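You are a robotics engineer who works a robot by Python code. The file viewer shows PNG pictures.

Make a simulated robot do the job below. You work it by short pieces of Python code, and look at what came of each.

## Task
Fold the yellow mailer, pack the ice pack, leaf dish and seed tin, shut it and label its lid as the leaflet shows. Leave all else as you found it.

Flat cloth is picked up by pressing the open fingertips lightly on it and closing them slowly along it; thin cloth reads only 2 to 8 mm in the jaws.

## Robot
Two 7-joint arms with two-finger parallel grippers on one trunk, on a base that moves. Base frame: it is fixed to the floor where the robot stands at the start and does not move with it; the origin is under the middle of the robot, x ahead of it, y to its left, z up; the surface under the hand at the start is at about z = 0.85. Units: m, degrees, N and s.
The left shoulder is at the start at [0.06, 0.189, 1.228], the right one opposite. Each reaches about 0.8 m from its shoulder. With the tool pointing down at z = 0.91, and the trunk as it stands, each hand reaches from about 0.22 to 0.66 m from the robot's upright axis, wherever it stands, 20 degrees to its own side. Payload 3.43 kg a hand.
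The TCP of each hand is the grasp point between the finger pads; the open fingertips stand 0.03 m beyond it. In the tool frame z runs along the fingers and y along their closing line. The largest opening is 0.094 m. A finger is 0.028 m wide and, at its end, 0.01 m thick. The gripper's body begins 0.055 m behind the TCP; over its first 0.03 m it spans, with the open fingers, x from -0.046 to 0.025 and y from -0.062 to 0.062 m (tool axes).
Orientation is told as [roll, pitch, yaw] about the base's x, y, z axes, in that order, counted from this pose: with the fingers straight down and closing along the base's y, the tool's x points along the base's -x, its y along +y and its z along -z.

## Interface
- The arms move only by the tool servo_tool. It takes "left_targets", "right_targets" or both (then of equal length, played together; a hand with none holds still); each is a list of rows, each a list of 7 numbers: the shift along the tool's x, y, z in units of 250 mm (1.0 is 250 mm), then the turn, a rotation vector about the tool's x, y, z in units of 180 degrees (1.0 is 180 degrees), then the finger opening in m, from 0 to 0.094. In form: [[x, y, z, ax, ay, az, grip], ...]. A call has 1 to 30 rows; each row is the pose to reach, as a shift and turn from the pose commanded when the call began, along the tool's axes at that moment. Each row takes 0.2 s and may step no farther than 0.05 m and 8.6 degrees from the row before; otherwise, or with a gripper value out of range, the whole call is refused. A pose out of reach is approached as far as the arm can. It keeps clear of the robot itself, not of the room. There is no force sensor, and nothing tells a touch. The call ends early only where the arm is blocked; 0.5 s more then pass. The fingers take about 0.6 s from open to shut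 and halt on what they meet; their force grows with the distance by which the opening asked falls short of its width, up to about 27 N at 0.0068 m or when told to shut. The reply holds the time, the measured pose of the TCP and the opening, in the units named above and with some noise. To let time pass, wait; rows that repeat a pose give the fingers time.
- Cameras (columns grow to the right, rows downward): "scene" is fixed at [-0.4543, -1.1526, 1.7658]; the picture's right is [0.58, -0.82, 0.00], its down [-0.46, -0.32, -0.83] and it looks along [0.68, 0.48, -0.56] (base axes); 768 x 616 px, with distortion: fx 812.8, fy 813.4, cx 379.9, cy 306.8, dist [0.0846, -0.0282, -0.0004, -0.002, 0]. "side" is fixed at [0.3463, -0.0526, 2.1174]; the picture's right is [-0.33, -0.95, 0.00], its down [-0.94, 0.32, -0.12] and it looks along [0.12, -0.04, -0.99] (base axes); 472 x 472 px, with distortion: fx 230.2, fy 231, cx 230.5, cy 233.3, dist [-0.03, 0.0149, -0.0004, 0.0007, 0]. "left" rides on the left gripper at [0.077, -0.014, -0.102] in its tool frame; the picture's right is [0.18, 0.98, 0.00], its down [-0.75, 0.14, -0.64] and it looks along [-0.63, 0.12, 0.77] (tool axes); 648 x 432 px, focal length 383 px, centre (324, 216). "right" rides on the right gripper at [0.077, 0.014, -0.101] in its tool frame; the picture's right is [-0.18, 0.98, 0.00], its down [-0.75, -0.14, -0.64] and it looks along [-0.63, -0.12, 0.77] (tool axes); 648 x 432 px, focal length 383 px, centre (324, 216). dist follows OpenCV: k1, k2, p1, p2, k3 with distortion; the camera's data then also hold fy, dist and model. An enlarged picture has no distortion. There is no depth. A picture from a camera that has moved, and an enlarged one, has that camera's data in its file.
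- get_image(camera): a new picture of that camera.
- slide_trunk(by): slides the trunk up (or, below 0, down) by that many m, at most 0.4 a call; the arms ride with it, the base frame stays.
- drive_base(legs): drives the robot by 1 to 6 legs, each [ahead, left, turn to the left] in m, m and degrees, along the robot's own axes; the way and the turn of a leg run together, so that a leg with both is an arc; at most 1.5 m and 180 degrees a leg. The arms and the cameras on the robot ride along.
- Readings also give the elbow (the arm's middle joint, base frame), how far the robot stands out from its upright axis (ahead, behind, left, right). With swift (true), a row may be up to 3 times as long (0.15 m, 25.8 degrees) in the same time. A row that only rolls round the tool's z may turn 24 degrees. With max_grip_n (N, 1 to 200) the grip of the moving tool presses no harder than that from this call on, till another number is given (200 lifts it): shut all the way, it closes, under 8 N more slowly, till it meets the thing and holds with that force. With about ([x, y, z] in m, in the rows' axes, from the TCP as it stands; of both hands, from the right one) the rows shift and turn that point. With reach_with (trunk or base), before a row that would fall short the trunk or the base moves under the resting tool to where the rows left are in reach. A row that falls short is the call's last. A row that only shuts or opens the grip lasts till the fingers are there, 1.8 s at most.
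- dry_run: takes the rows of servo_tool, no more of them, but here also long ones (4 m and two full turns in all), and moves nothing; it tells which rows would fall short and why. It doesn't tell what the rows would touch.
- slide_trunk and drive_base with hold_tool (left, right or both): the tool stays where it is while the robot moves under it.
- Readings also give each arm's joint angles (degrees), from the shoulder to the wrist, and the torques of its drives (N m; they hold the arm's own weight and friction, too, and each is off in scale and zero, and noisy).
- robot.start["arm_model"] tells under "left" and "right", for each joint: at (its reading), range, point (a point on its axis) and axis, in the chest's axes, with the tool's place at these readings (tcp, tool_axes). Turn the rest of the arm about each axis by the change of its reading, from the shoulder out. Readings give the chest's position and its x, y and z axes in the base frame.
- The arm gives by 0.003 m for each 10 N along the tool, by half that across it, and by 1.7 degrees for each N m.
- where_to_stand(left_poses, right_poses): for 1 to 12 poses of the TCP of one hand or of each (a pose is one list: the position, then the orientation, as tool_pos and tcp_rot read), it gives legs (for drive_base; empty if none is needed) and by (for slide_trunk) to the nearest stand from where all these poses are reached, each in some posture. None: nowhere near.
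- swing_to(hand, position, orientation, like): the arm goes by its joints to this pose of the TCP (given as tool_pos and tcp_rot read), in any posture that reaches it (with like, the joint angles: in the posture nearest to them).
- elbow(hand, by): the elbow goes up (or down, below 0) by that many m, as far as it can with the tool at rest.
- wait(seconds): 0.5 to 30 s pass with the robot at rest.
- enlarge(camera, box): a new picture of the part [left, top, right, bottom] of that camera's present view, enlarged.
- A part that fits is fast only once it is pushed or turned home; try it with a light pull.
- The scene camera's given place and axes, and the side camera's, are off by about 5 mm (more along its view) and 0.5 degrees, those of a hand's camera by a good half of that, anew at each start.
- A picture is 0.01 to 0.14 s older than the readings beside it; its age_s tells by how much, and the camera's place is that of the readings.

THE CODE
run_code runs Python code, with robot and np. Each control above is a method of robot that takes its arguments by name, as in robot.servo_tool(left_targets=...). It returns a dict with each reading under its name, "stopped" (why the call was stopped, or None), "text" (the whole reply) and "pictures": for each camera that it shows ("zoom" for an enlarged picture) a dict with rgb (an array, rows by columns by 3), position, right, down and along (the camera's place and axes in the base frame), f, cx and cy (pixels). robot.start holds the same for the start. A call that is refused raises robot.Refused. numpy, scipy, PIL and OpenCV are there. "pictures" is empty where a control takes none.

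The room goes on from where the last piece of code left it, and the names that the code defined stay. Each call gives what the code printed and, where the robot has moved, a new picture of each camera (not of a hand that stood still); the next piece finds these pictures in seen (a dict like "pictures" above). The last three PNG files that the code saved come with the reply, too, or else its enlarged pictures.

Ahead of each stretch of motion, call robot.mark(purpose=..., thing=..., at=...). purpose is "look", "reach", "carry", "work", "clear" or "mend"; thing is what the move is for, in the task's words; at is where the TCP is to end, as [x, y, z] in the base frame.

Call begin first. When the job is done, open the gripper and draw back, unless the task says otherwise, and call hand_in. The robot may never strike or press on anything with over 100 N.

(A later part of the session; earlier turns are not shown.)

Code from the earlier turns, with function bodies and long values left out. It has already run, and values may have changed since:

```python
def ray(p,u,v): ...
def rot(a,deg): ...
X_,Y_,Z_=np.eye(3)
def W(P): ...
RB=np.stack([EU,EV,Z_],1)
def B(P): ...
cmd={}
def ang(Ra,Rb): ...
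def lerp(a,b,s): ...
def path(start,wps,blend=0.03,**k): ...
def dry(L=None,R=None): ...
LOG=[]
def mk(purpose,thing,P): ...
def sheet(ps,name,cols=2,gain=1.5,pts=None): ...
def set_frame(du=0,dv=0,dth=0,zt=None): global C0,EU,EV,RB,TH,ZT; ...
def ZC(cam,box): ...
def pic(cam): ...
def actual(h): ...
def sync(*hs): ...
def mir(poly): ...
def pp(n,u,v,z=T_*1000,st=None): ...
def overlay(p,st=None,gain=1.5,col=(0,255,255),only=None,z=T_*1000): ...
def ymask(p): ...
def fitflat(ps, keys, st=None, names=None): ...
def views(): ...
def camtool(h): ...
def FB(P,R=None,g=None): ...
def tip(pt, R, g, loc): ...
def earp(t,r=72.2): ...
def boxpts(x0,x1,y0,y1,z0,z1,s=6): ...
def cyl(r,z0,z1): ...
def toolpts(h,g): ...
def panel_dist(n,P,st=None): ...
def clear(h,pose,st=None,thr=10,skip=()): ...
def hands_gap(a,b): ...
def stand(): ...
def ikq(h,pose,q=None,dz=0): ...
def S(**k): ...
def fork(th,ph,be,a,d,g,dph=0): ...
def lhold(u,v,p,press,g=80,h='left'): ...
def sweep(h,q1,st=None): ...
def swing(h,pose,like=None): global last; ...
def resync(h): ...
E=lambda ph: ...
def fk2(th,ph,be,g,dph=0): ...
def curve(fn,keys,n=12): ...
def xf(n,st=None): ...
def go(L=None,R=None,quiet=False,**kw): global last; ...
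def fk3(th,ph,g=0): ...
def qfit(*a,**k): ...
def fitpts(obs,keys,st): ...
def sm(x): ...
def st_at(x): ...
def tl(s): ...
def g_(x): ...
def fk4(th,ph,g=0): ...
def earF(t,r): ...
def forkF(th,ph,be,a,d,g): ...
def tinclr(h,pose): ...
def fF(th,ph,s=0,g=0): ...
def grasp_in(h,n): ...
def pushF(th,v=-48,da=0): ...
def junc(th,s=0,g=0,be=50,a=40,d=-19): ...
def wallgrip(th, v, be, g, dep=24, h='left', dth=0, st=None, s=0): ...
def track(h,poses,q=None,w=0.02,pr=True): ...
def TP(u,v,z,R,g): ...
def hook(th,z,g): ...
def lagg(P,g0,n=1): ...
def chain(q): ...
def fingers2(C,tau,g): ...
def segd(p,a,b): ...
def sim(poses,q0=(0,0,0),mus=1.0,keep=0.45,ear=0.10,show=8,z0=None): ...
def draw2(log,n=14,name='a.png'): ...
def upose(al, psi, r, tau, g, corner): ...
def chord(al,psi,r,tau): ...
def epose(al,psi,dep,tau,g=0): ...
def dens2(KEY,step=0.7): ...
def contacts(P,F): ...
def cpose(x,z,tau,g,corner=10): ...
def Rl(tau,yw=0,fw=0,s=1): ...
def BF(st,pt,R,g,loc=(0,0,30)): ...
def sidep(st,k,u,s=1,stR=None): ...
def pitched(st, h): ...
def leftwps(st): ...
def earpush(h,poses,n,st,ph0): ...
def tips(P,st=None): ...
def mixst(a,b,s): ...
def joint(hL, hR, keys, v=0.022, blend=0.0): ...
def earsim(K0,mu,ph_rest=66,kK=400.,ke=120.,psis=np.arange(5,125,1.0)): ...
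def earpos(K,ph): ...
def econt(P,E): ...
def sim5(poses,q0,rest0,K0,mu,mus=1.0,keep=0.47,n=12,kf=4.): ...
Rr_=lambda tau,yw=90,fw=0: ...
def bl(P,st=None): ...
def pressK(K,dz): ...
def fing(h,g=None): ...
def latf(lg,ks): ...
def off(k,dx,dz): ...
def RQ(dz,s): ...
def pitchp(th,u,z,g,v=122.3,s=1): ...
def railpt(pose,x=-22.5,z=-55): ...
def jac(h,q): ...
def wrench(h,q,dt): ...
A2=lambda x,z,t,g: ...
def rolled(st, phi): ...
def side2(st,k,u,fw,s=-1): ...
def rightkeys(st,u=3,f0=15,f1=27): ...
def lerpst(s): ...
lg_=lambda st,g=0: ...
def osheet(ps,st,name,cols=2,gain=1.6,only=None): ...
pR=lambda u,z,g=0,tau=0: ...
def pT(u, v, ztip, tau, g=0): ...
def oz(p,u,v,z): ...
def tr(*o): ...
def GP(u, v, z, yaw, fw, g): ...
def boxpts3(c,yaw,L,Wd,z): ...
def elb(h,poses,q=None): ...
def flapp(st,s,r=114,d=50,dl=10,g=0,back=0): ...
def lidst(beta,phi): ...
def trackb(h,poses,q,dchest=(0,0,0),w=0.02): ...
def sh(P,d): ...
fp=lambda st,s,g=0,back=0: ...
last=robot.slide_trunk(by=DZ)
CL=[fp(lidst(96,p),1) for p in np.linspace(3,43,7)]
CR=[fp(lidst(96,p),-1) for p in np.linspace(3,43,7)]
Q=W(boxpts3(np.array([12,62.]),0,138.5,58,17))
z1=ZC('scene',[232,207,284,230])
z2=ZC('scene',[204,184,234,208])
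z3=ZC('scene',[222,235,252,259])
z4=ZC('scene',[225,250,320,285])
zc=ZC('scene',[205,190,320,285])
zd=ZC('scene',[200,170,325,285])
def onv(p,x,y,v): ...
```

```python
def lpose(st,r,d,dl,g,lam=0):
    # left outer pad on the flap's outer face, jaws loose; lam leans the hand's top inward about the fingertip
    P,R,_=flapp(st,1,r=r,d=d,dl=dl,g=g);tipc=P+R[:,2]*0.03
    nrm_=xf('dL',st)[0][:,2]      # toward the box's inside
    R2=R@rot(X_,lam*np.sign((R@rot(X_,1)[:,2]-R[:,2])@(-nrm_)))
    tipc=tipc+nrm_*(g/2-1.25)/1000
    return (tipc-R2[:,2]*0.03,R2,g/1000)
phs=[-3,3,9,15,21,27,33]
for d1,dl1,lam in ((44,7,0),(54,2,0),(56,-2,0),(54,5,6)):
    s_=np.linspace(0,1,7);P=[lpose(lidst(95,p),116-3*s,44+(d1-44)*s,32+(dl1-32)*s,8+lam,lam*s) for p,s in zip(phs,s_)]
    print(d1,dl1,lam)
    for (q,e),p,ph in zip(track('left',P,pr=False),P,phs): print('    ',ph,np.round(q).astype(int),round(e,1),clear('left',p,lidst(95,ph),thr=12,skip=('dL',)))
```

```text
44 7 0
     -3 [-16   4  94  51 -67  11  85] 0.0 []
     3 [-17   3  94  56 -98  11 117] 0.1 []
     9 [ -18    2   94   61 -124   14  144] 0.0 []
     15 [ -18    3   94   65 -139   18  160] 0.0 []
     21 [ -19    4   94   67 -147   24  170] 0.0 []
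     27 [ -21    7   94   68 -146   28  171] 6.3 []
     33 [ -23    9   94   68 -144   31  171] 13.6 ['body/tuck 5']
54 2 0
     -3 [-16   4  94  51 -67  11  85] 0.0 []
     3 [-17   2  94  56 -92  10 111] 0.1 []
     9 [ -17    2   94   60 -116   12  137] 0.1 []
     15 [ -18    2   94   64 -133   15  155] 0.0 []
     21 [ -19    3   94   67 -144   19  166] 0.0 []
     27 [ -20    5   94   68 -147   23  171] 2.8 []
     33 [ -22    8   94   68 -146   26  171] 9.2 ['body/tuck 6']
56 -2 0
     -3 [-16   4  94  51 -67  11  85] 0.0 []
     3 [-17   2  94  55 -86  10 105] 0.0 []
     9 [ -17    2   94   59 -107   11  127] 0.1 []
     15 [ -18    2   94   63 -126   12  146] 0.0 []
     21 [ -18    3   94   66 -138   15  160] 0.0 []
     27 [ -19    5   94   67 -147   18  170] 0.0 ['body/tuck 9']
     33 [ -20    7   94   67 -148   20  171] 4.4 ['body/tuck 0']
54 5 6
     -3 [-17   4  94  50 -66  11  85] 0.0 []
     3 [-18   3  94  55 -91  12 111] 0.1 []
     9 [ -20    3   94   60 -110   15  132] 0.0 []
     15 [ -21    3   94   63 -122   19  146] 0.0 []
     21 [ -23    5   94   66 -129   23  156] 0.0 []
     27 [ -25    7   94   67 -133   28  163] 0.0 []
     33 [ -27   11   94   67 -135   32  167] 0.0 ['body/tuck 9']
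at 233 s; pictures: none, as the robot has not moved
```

```python
def lpose(st,r,d,dl,g,lam=0):
    # pad-side tip edge of the left hand's outer finger on the flap's outer face; lam leans the hand's top outward
    P,R,_=flapp(st,1,r=r,d=d,dl=dl,g=g);n=xf('dL',st)[0][:,2];c=P+R[:,2]*0.03-n*0.00125
    R2=R@rot(X_,lam*np.sign((R@rot(X_,1)[:,2]-R[:,2])@n));y=R2[:,1]*np.sign(R2[:,1]@n)
    return (c+y*g/2000-R2[:,2]*0.03,R2,g/1000)
S1=lidst(96,-3)
keysA=[(-3,32,0,2.5),(-3,28,5,12),(-3,24,11,17),(-3,21,17,20),(-1.5,19,23,22),(3,16,27,24),(9,12,29,25),(15,8,30,25),(21,4,30,25),(27,0,30,25),(33,-4,30,25),(38,-7,30,25),(41,-8,30,25)]
PL=[lpose(lidst(96,p),116-2*min(1,l/20),44+4*min(1,l/20),dl,g,l) for p,dl,l,g in keysA]
PR=[fp(lidst(96,p),-1) for p,dl,l,g in keysA]
for (q,e),p,k in zip(track('left',PL,pr=False),PL,keysA): print('    ',k,np.round(q).astype(int),round(e,1),clear('left',p,lidst(96,k[0]),thr=12,skip=(('f+','dL'),)))
print(np.round((PL[0][0]-cmd['left'][0])*1000,1),[round(ang(a[1],b[1]),1) for a,b in zip(PL,PL[1:])])
dry(PL[1:],PR[1:])
```

```text
(-3, 32, 0, 2.5) [-16   4  94  51 -67  12  86] 0.0 ['f-/dL 0']
     (-3, 28, 5, 12) [-13  11  78  64 -65   4  82] 0.0 ['f-/dL 8']
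     (-3, 24, 11, 17) [ -9  21  59  79 -73  -5  86] 0.0 ['f-/dL 11']
     (-3, 21, 17, 20) [ -5  28  48  85 -82 -13  92] 0.0 []
     (-1.5, 19, 23, 22) [ -1  28  49  85 -84 -21  90] 0.0 []
     (3, 16, 27, 24) [  2  26  55  83 -79 -26  83] 0.0 []
     (9, 12, 29, 25) [  3  24  61  81 -74 -30  75] 0.0 []
     (15, 8, 30, 25) [  4  22  67  80 -69 -33  68] 0.0 ['f-/dL 12']
     (21, 4, 30, 25) [  5  21  72  79 -64 -36  61] 0.0 ['f-/dL 11']
     (27, 0, 30, 25) [  6  21  77  77 -60 -38  55] 0.0 ['f-/dL 10']
     (33, -4, 30, 25) [  6  21  80  75 -57 -41  49] 0.0 ['body/tuck 11', 'f-/dL 9']
     (38, -7, 30, 25) [  7  23  83  73 -54 -44  45] 0.0 ['body/tuck 8', 'f-/dL 9']
     (41, -8, 30, 25) [  7  24  85  71 -52 -46  41] 0.0 ['body/tuck 6', 'f-/dL 8']
[0. 0. 0.] [np.float64(6.4), np.float64(7.2), np.float64(6.7), np.float64(6.2), np.float64(4.7), np.float64(3.3), np.float64(2.5), np.float64(2.1), np.float64(2.1), np.float64(2.1), np.float64(2.0), np.float64(2.0)]
dry 12 rows: every row is in reach
at 233 s; pictures: scene, side
```

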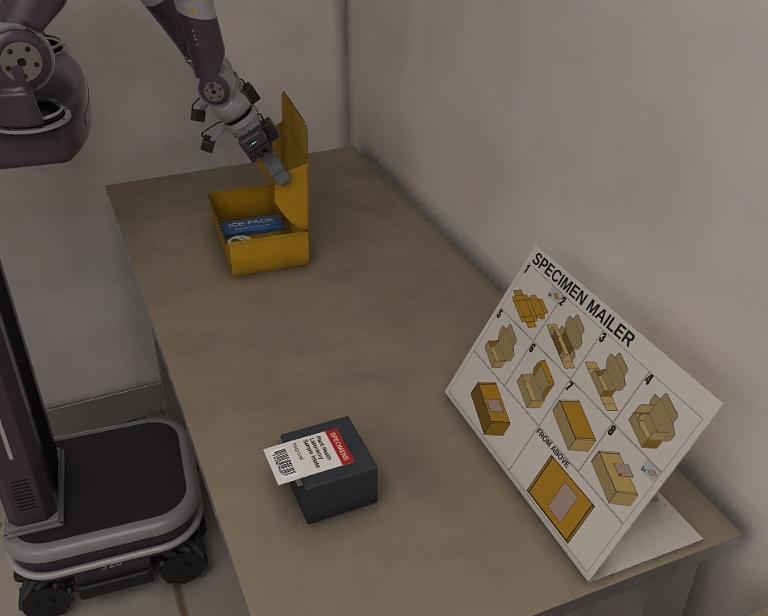

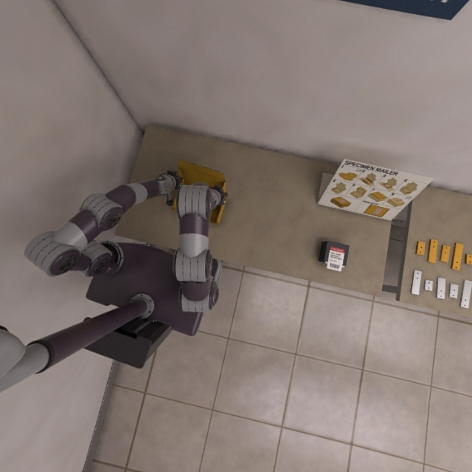

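```python
keysA=[(-3,30.5,2,10),(-3,28,6,14),(-3,25,11,17),(-3,23,16,20),(-2,21,21,22),(-1,20,23,22)]
PL=[lpose(lidst(96,p),116-2*min(1,l/20),44+4*min(1,l/20),dl,g,l) for p,dl,l,g in keysA]
PR=[fp(lidst(96,p),-1) for p,dl,l,g in keysA]
mk('work','mailer lid: dust flaps',fp(lidst(96,43),-1)[0])
go(PL,PR)
S1=lidst(96,-1)
za=ZC('scene',[170,70,380,300]);zb=ZC('side',[150,130,275,245]);pl=pic('left');pr=pic('right')
osheet([za,zb,pl,pr],S1,'o.png',only=['dL','dR','tuck','lid','K','oL','oR'])
```

```text
t 234.8 chest [-434.5   -0.7  511.5]
left cmd [ 38.4 111.2 224. ] err [-0.3 -0.6  1. ] rot [0.3 0.1 0. ] gap 0.0228 q [-1.1, 30.7, 43.9, 90.7, -72.2, -21.3, 78.0] tq [-1.64, -13.7, -8.85, -3.48, -0.06, -0.88, -0.27]
right cmd [  38.  -108.2  221.4] err [ 0.1  0.8 -0.1] rot [-0.2  0.3 -0.5] gap 0.002 q [-16.7, 37.1, 32.1, 103.9, 29.6, -24.7, -7.2] tq [-0.52, -11.28, -7.47, -1.49, -0.46, 0.04, -0.01]
at 235 s; pictures: scene, right, left, side, o.png
```

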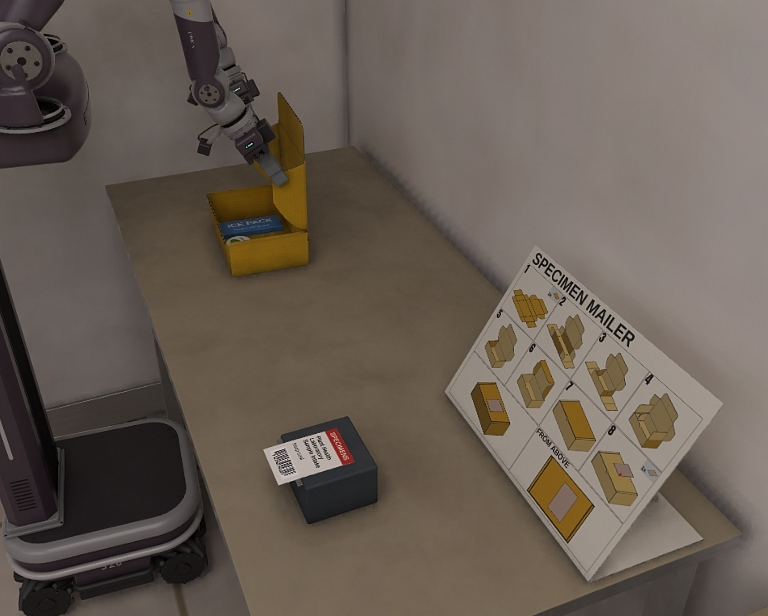

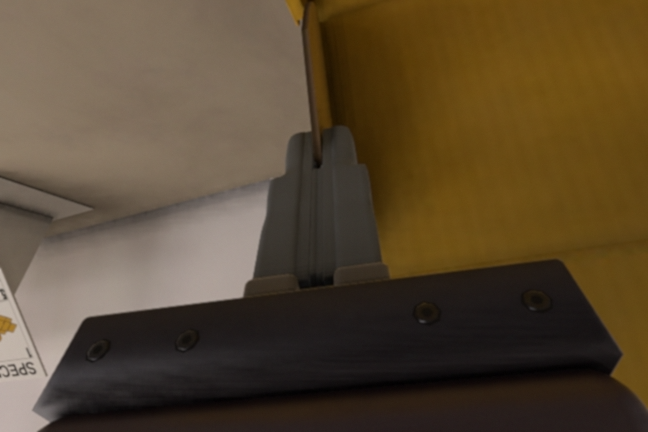

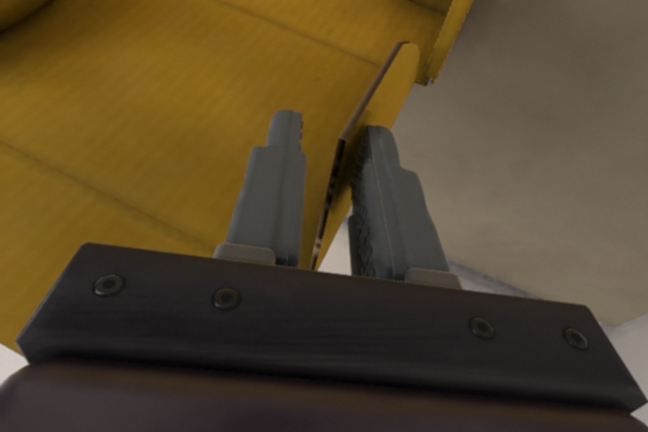

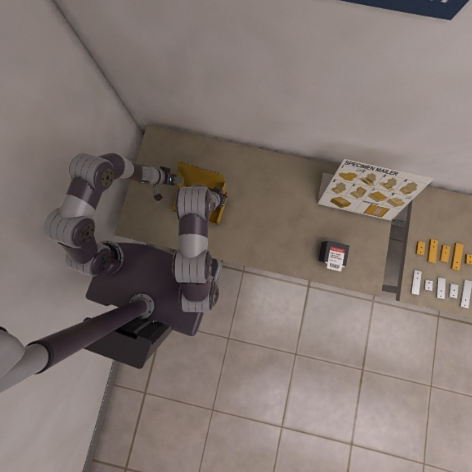

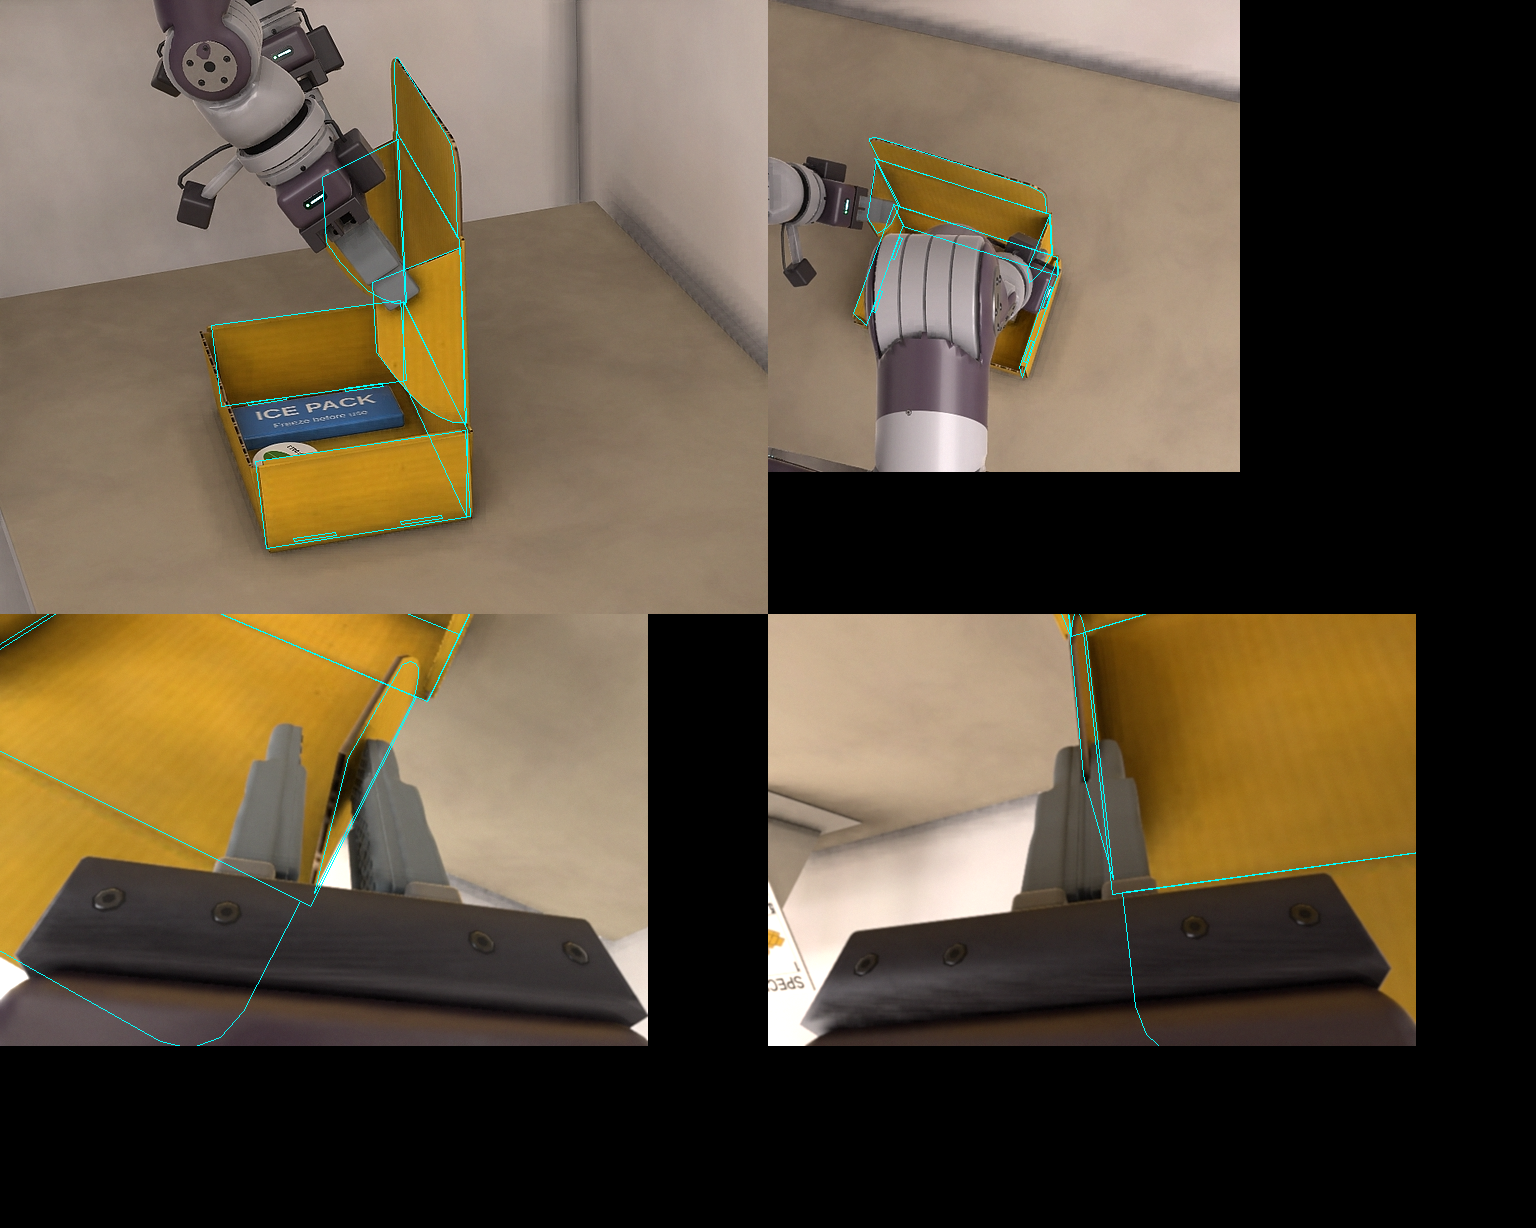

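```python
ph=np.array([2,7,13,19,25,31,37,41.5,43])
PL=[lpose(lidst(96,p),114,48,20-12*(p+1)/44,22,23) for p in ph];PR=[fp(lidst(96,p),-1) for p in ph]
for p,a in zip(PL,ph):
    c=clear('left',p,lidst(96,a),thr=10,skip=('dL',))
    if c: print(a,c)
assert dry(PL,PR)
go(PL,PR)
S1=lidst(96,43)
za=ZC('scene',[170,90,350,290]);zb=ZC('side',[150,130,275,245]);pl=pic('left');pr=pic('right')
osheet([za,zb,pl,pr],S1,'o.png',only=['dL','dR','tuck','lid','K','oL','oR'])
```

```text
dry 9 rows: every row is in reach
t 237.1 chest [-435.6   -0.4  505.4]
left cmd [-46.6 111.8 149.9] err [ 1.2  0.5 -1. ] rot [-0.1  0.1 -0. ] gap 0.0229 q [-0.1, 33.5, 84.6, 76.2, -23.6, -69.4, 15.3] tq [-0.68, -10.18, -5.25, -0.86, -0.64, -0.92, -0.14]
right cmd [ -48.6 -108.3  142. ] err [1.9 1.1 1.4] rot [-0.2 -0.4 -0. ] gap 0.002 q [-35.4, 67.4, 56.7, 84.3, 38.0, -97.7, 21.7] tq [-0.68, -9.23, -3.49, 1.36, -0.48, -0.1, 0.09]
at 237 s; pictures: scene, right, left, side, o.png
```

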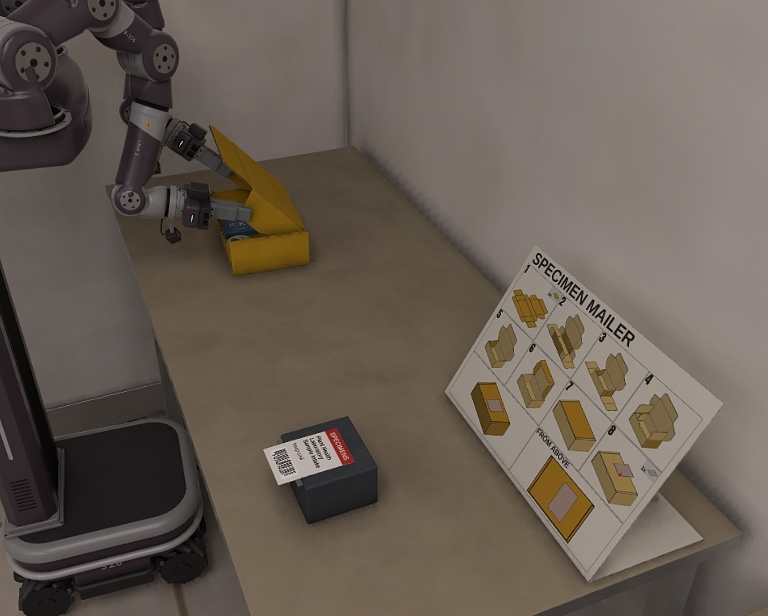

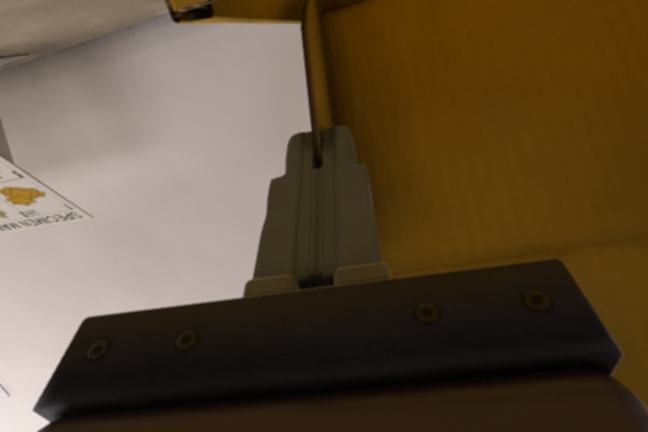

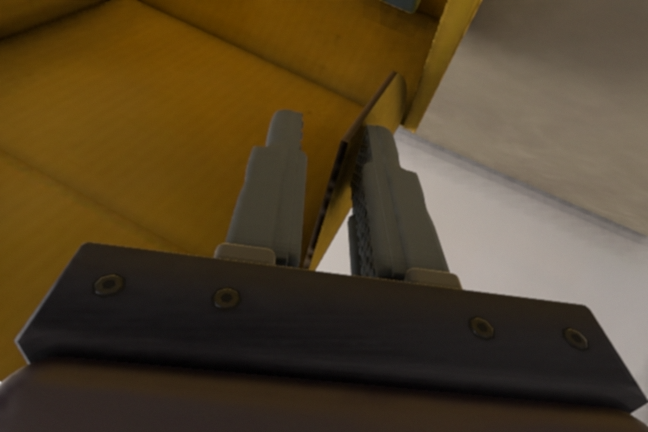

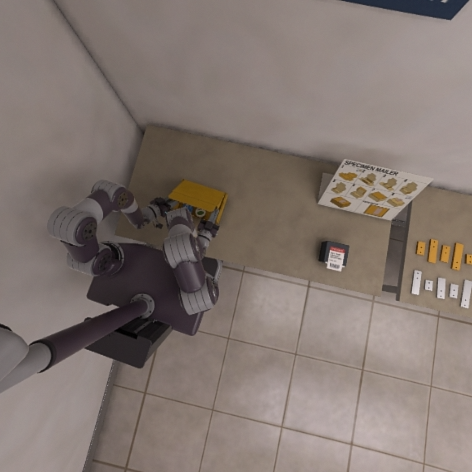

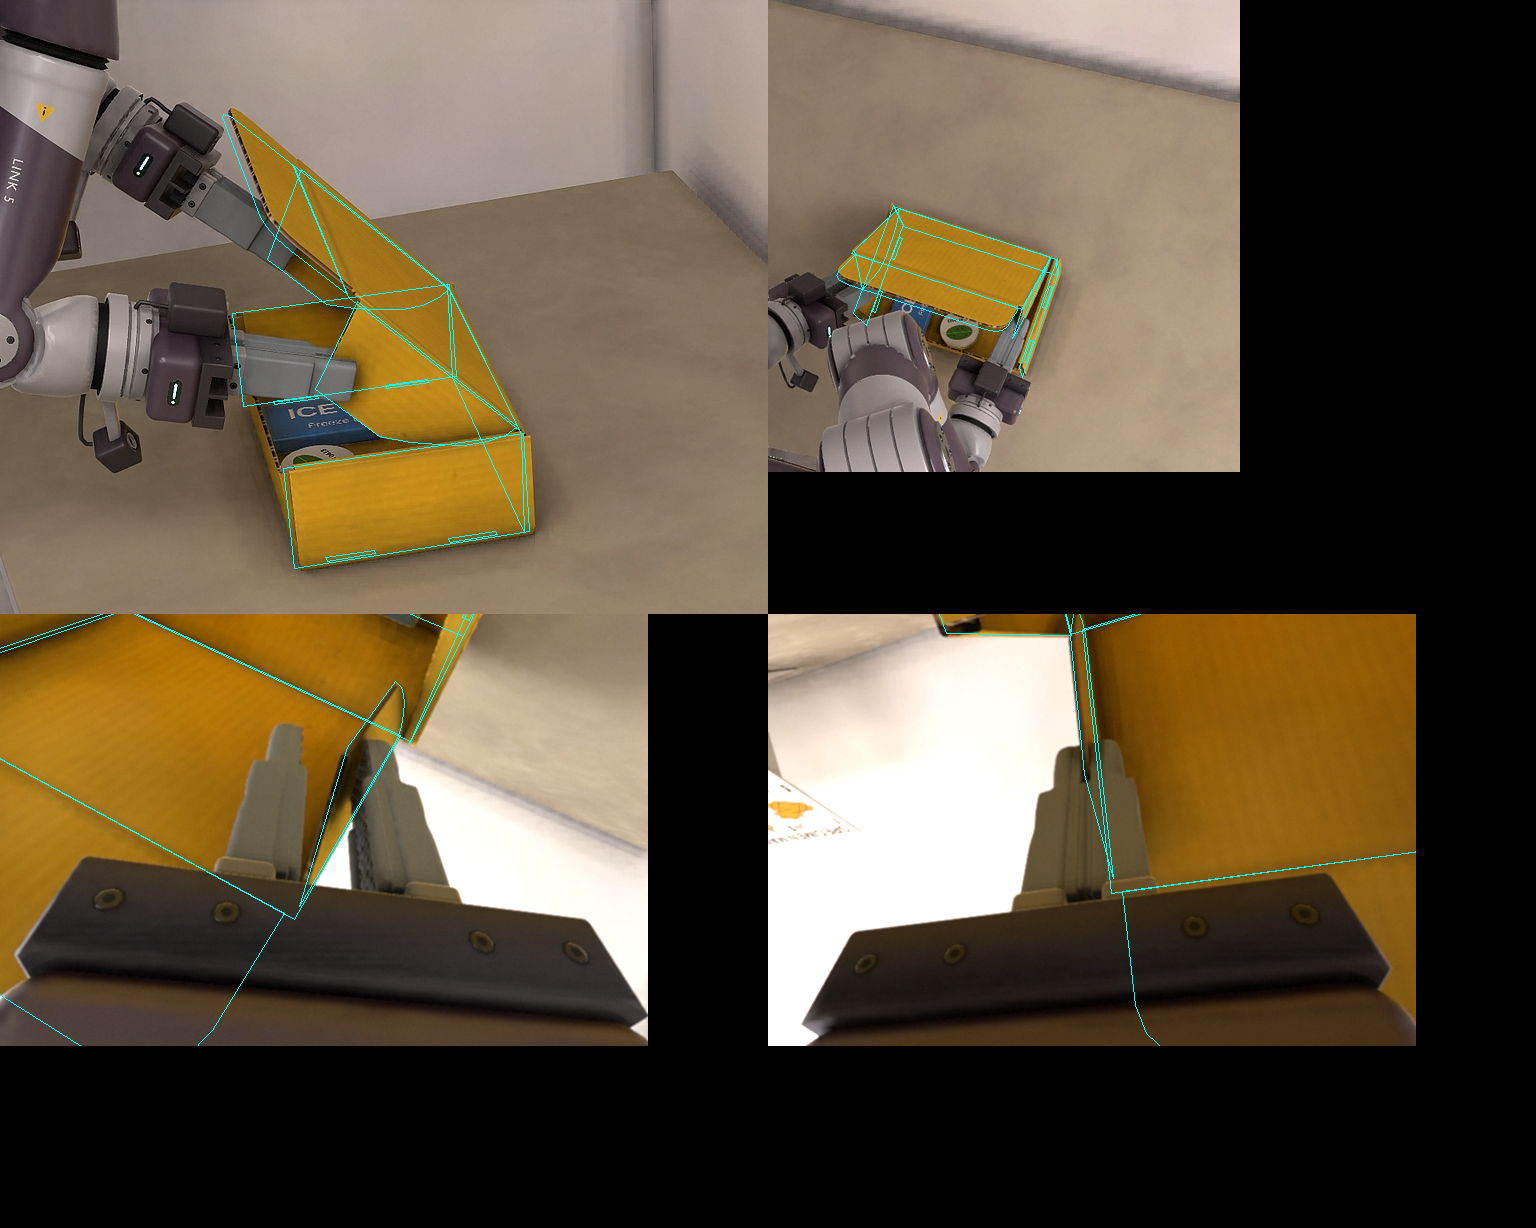

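```python
zc=ZC('scene',[195,110,325,285]);zd=ZC('side',[160,170,240,235])
sheet([zc,zd],'o2.png',gain=1.9)
S2=fitflat([za,zb,zc,zd],['u','v','yaw','lid','tuck'],dict(S1,K=90,lid=42),names=['lid','tuck','oR','oL'])
osheet([zc,zd],S2,'o.png',only=['dL','dR','tuck','lid','K','oL','oR','F'])
```

```text
fit {'u': 15.0, 'v': 1.6, 'yaw': -0.0, 'lid': 42.1, 'tuck': 1.2} inliers 321 of 624
at 237 s; pictures: o2.png, o.png
```

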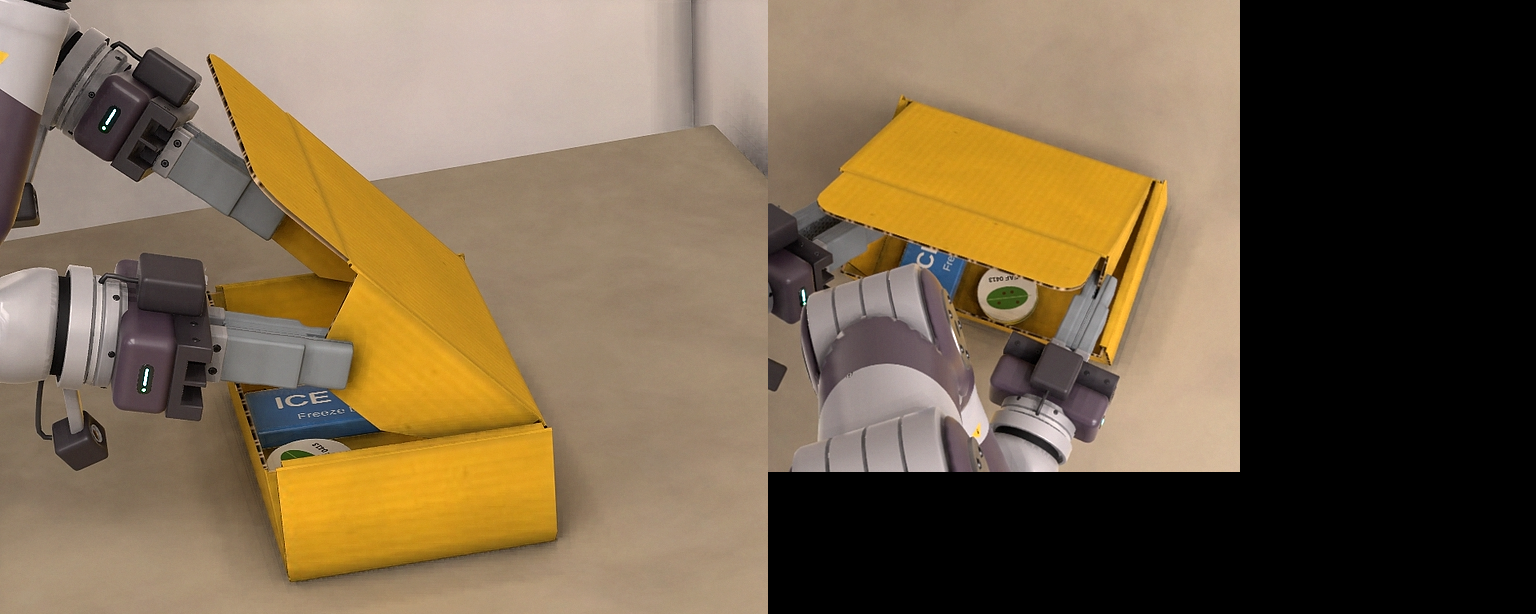

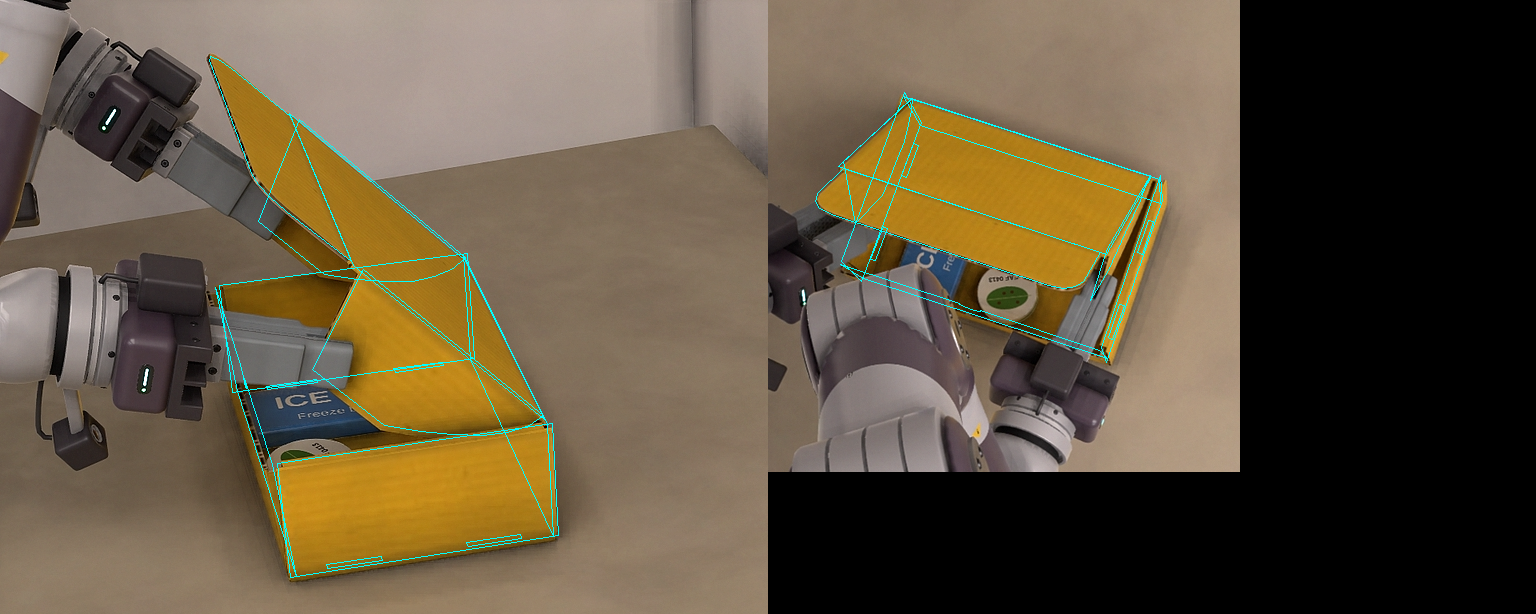

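```python
a1=ZC('scene',[232,168,272,200]);a2=ZC('side',[208,202,230,224]);a3=ZC('scene',[285,215,321,244]);a4=ZC('side',[216,190,236,210]);a5=ZC('scene',[215,232,251,261]);a6=ZC('side',[208,214,228,234])
sheet([a1,a2,a3,a4,a5,a6],'o2.png',gain=1.9)
```

```text
at 237 s; pictures: o2.png
```

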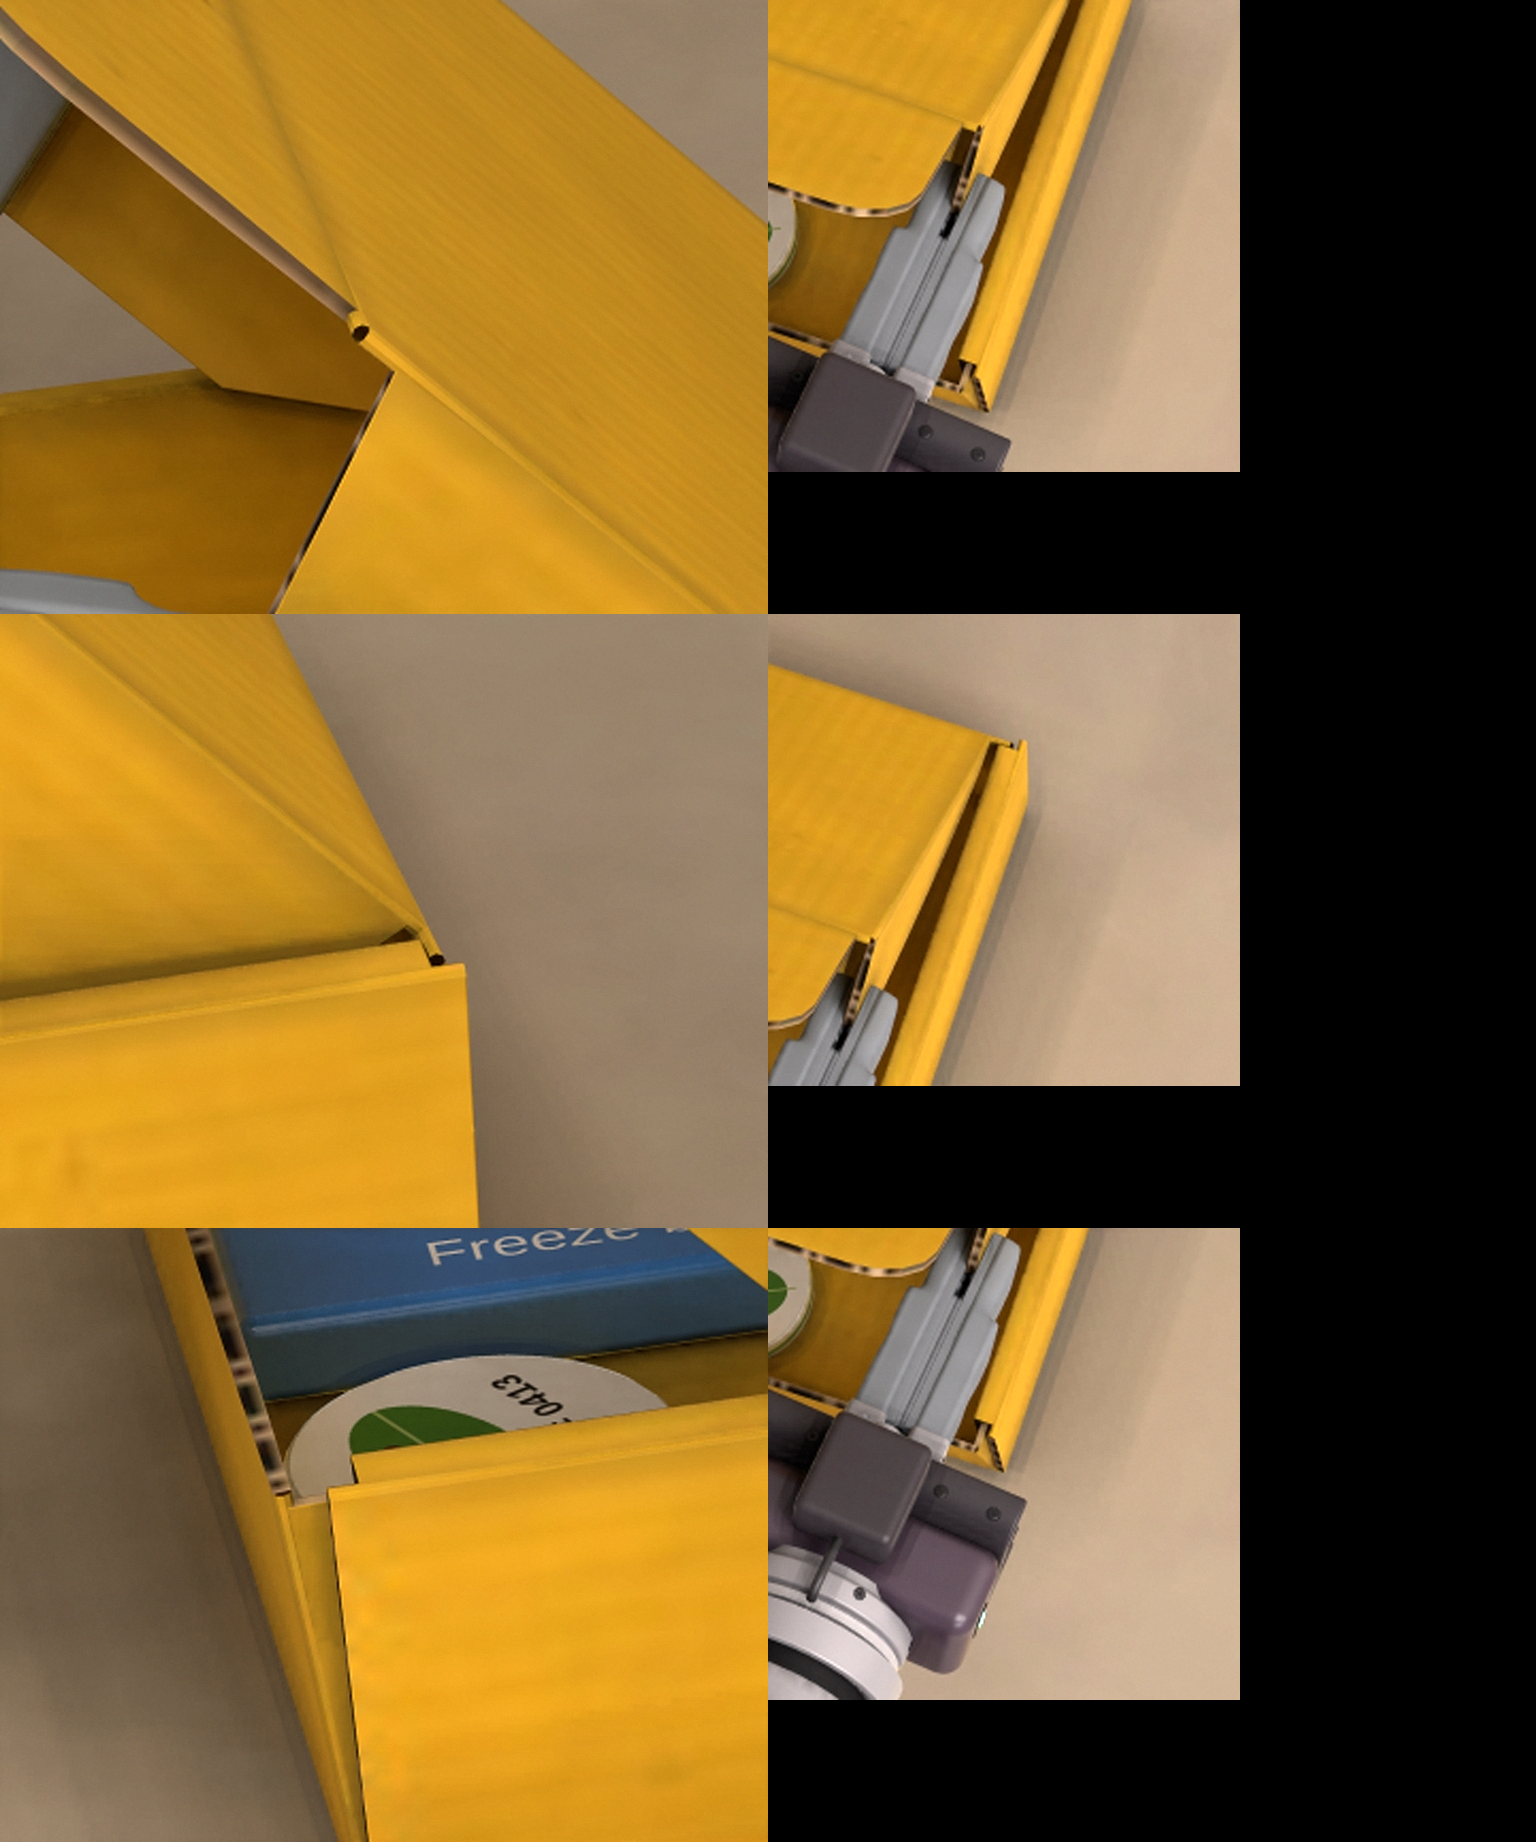

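```python
print('crease R',tr((a1,361,331),(a2,211,129)))
print('hinge R',tr((a3,437,346),(a4,244,132)))
print('front top R',tr((a5,283,267),(a6,207,219)))
print('side back top',tr((a3,464,350),(a4,256,127)),'side front top',tr((a5,329,261),(a6,224,210)))
print('flap top edge root',tr((a1,394,373),(a2,208,140)))
b1=ZC('scene',[200,118,240,150]);b2=ZC('side',[164,190,186,212]);b3=ZC('scene',[268,168,298,192]);b4=ZC('side',[175,178,195,198])
sheet([b1,b2,b3,b4],'o2.png',gain=1.9)
print('model: hinge',np.round(pp('lid',158.2,-122,1.25,S2)*1000,1),'crease',np.round(pp('lid',316,-114.5,1.25,S2)*1000,1),'tip',np.round(pp('tuck',386.3,88,1.25,S2)*1000,1))
```

```text
crease R (array([ -13.5, -114.6,  196.7]), array([0.2, 0.2]))
hinge R (array([  92.4, -122.4,   78.5]), array([0.4, 0.4]))
front top R (array([ -74.5, -121.4,   76.9]), array([0., 0.]))
side back top (array([  95.2, -125.8,   79.3]), array([0.4, 0.4])) side front top (array([ -69.6, -126.2,   79.4]), array([0.5, 0.5]))
flap top edge root (array([ -12.6, -113.9,  189.5]), array([3.1, 3.1]))
model: hinge [  95.3 -120.4   79.1] crease [ -10.6 -112.9  196.1] tip [-58.8  89.6 247.3]
at 237 s; pictures: o2.png
```

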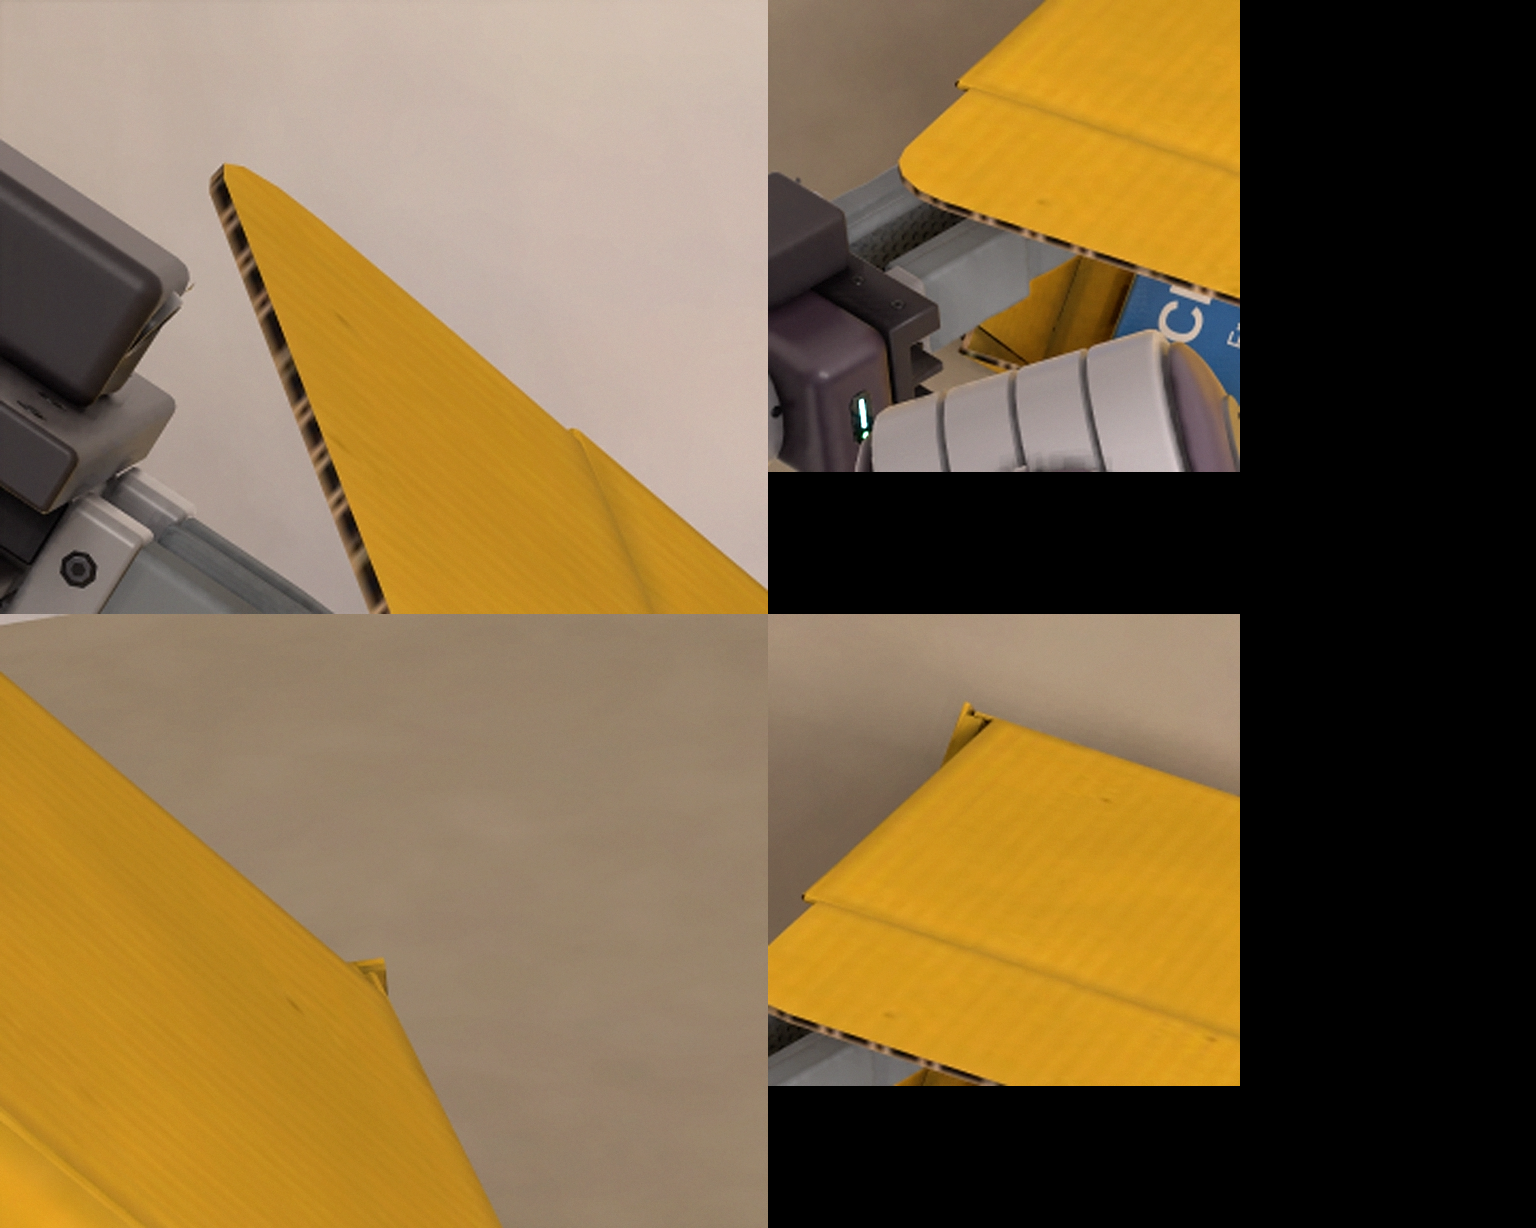

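```python
print('crease L',tr((b1,574,435),(b2,191,85)),'side back top L',tr((b3,385,346),(b4,198,90)))
print('front top L',oz(b2,963-768,348,77))
H=np.array([92.4,78.5]);Cc=np.array([-13.5,196.7]);er=(Cc-H)/np.linalg.norm(Cc-H);ed=np.array([-er[1],er[0]])
def rd(P): q=P[[0,2]]-H;return np.round([q@er,q@ed],1)
print('crease',rd(onv(a1,361,331,-114.6)))
for px,v in (((394,373),-115.6),((335,492),-114.2),((276,612),-112.8)): print(rd(onv(a1,*px,v)))
c1=ZC('scene',[205,120,255,190]);sheet([c1],'o2.png',cols=1,gain=1.9)
print('tip',rd(onv(b1,216,185,88)),rd(onv(b1,378,612,0)))
```

```text
crease L (array([-13.5, 113.2, 196.5]), array([0.2, 0.2])) side back top L (array([ 94.8, 125.4,  79. ]), array([0.5, 0.5]))
front top L [-74.2 121.4  77. ]
crease [158.6  -0.1]
[151.9   1.1]
[145.7  18.2]
[139.5  35.5]
tip [228.5   0.6] [205.1  13.2]
at 237 s; pictures: o2.png
```

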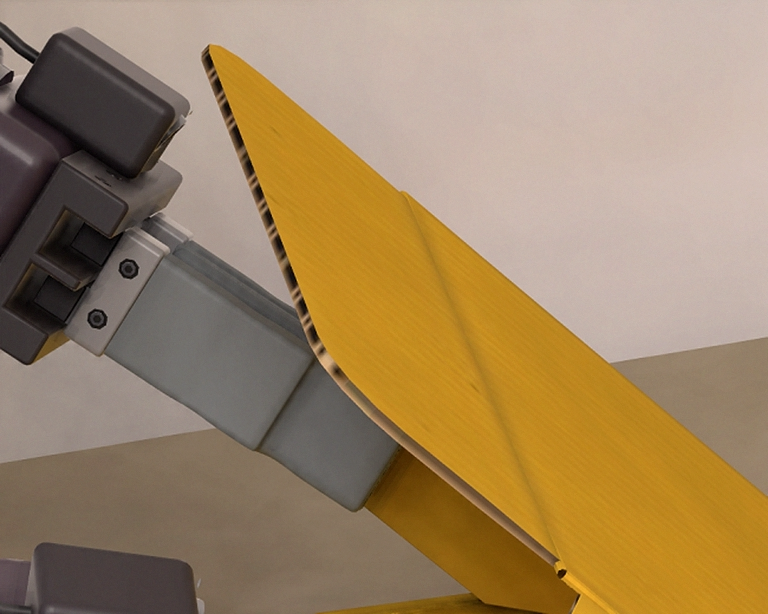

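```python
def tst(phi,psi,hu=92.3):
    # hinge at u=hu, z=78.5 (model floor shifted so that its hinge falls there)
    K=90-np.degrees(np.arcsin((hu-(12.6+80.3))/77.9));return S(u=12.6,v=-0.4,yaw=0.1,z=-0.6,K=K,lid=phi+90-K,tuck=psi,dL=89.5,dR=89.5,F=84.9)
def tuckp(st,sd=41,vt=94,g=0,out=0,s=1):
    Rn,t=xf('tuck',st);z=np.array([0,-s,0.]);x=np.array([-1.,0,0]);R=Rn@np.c_[x,np.cross(z,x),z]
    return (Rn@np.array([316.8+sd,s*vt,1.25-out])/1000+t-R[:,2]*0.03,R,g/1000)
T0=tst(41.9,0.3)
print(np.round(pp('lid',316.8,0,1.25,T0)*1000,1),np.round(pp('F',-158.2,0,1.25,T0)*1000,1))
l0=cmd['left'];w1=(l0[0]-l0[1][:,2]*0.034+np.array([0,0.008,0]),l0[1],0.024)
pre=tuckp(T0,vt=128,g=30);wm=lerp(w1,pre,0.45);wm=(np.array([-0.075,0.205,0.200]),wm[1],0.03);w2=tuckp(T0,vt=160,g=30);w2=(w2[0],lerp(w1,pre,0.9)[1],0.03)
PL=path('left',[w1,wm,w2,pre],blend=0.03,w=8.3)
TS=[tst(41.9+10*s,100*s,92.3+4*s) for s in np.linspace(0,1,8)]+[tst(p,100,96.3) for p in (58,64,69)]
PF=[tuckp(s_) for s_ in TS]
print(len(PL));track('left',PL[::2]+PF)
for p in PL:
    c=clear('left',p,T0,thr=8)
    if c: print(tips([p]),c)
for p,s_ in zip(PF,TS): print(clear('left',p,s_,thr=6,skip=('tuck',)),np.round(pp('tuck',386.7,0,0,s_)*1000,1))
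print(np.round(elb('left',PL[::2]+PF)[:,:,1].max(1)))
dry(PL[1::2]+PF)
```

```text
[-13.6  -0.4 196.6] [-74.6  -0.6  78.2]
15
[  5  30  86  81 -28 -71  13] 0.0
[ 26  32  87  77 -55 -74   0] 0.0
[ 38  38  84  69 -77 -75  -4] 0.0
[ 42  44  79  61 -93 -80  -6] 0.0
[  41   50   74   53 -102  -86   -9] 0.0
[  37   55   68   46 -109  -92  -13] 0.0
[  33   59   64   40 -114  -98  -19] 0.0
[  27   60   62   37 -116  -99  -24] 0.0
[  22   58   65   39 -112  -97  -25] 0.0
[  23   59   68   36 -112  -97  -42] 0.0
[  23   62   70   31 -113  -97  -57] 0.0
[  24   65   71   27 -113  -97  -73] 0.0
[  24   69   71   21 -113  -98  -87] 0.0
[  24   74   70   16 -112  -98 -101] 0.0
[  23   79   67   11 -112  -99 -115] 0.0
[  23   84   65    6 -111 -100 -128] 0.0
[  23   89   62    3 -111 -100 -134] 0.0
[  23   94   57    3 -112 -100 -141] 0.0
[  24   99   53    3 -112 -100 -146] 0.0
[] [-59.4  -0.5 249.5]
[] [-74.4  -0.6 232.3]
[] [-85.   -0.6 212.1]
[] [-90.5  -0.6 190.2]
[] [-90.7  -0.6 168.1]
[] [-85.6  -0.6 147.2]
['f-/dL 5'] [-75.8  -0.6 128.8]
['f-/dL 1'] [-62.3  -0.5 114.1]
['f-/dL 1'] [-65.2  -0.5  97. ]
['f-/dL 1'] [-66.2  -0.5  80. ]
['f+/F 4', 'f+/eFL 5', 'f+/oL 1', 'f+/sL 0', 'f+/iL 1', 'f-/eFL 2', 'f-/dL 1', 'f-/oL 1', 'f-/sL 0', 'f-/iL 1'] [-65.7  -0.5  65.9]
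[207. 282. 332. 360. 377. 389. 387. 363. 329. 328. 328. 328. 328. 328. 328. 328. 328. 328. 328.]
dry 18 rows: left hand would fall short: row 15, 16, 17, 18 (row 15: joint 7 at its end (1 is at the shoulder); short by 0.002 m and 45.0 degrees; another posture of the arm reaches the last pose; with reach_with the robot looks for a place from which the rows are in reach)
at 237 s; pictures: scene, side
```

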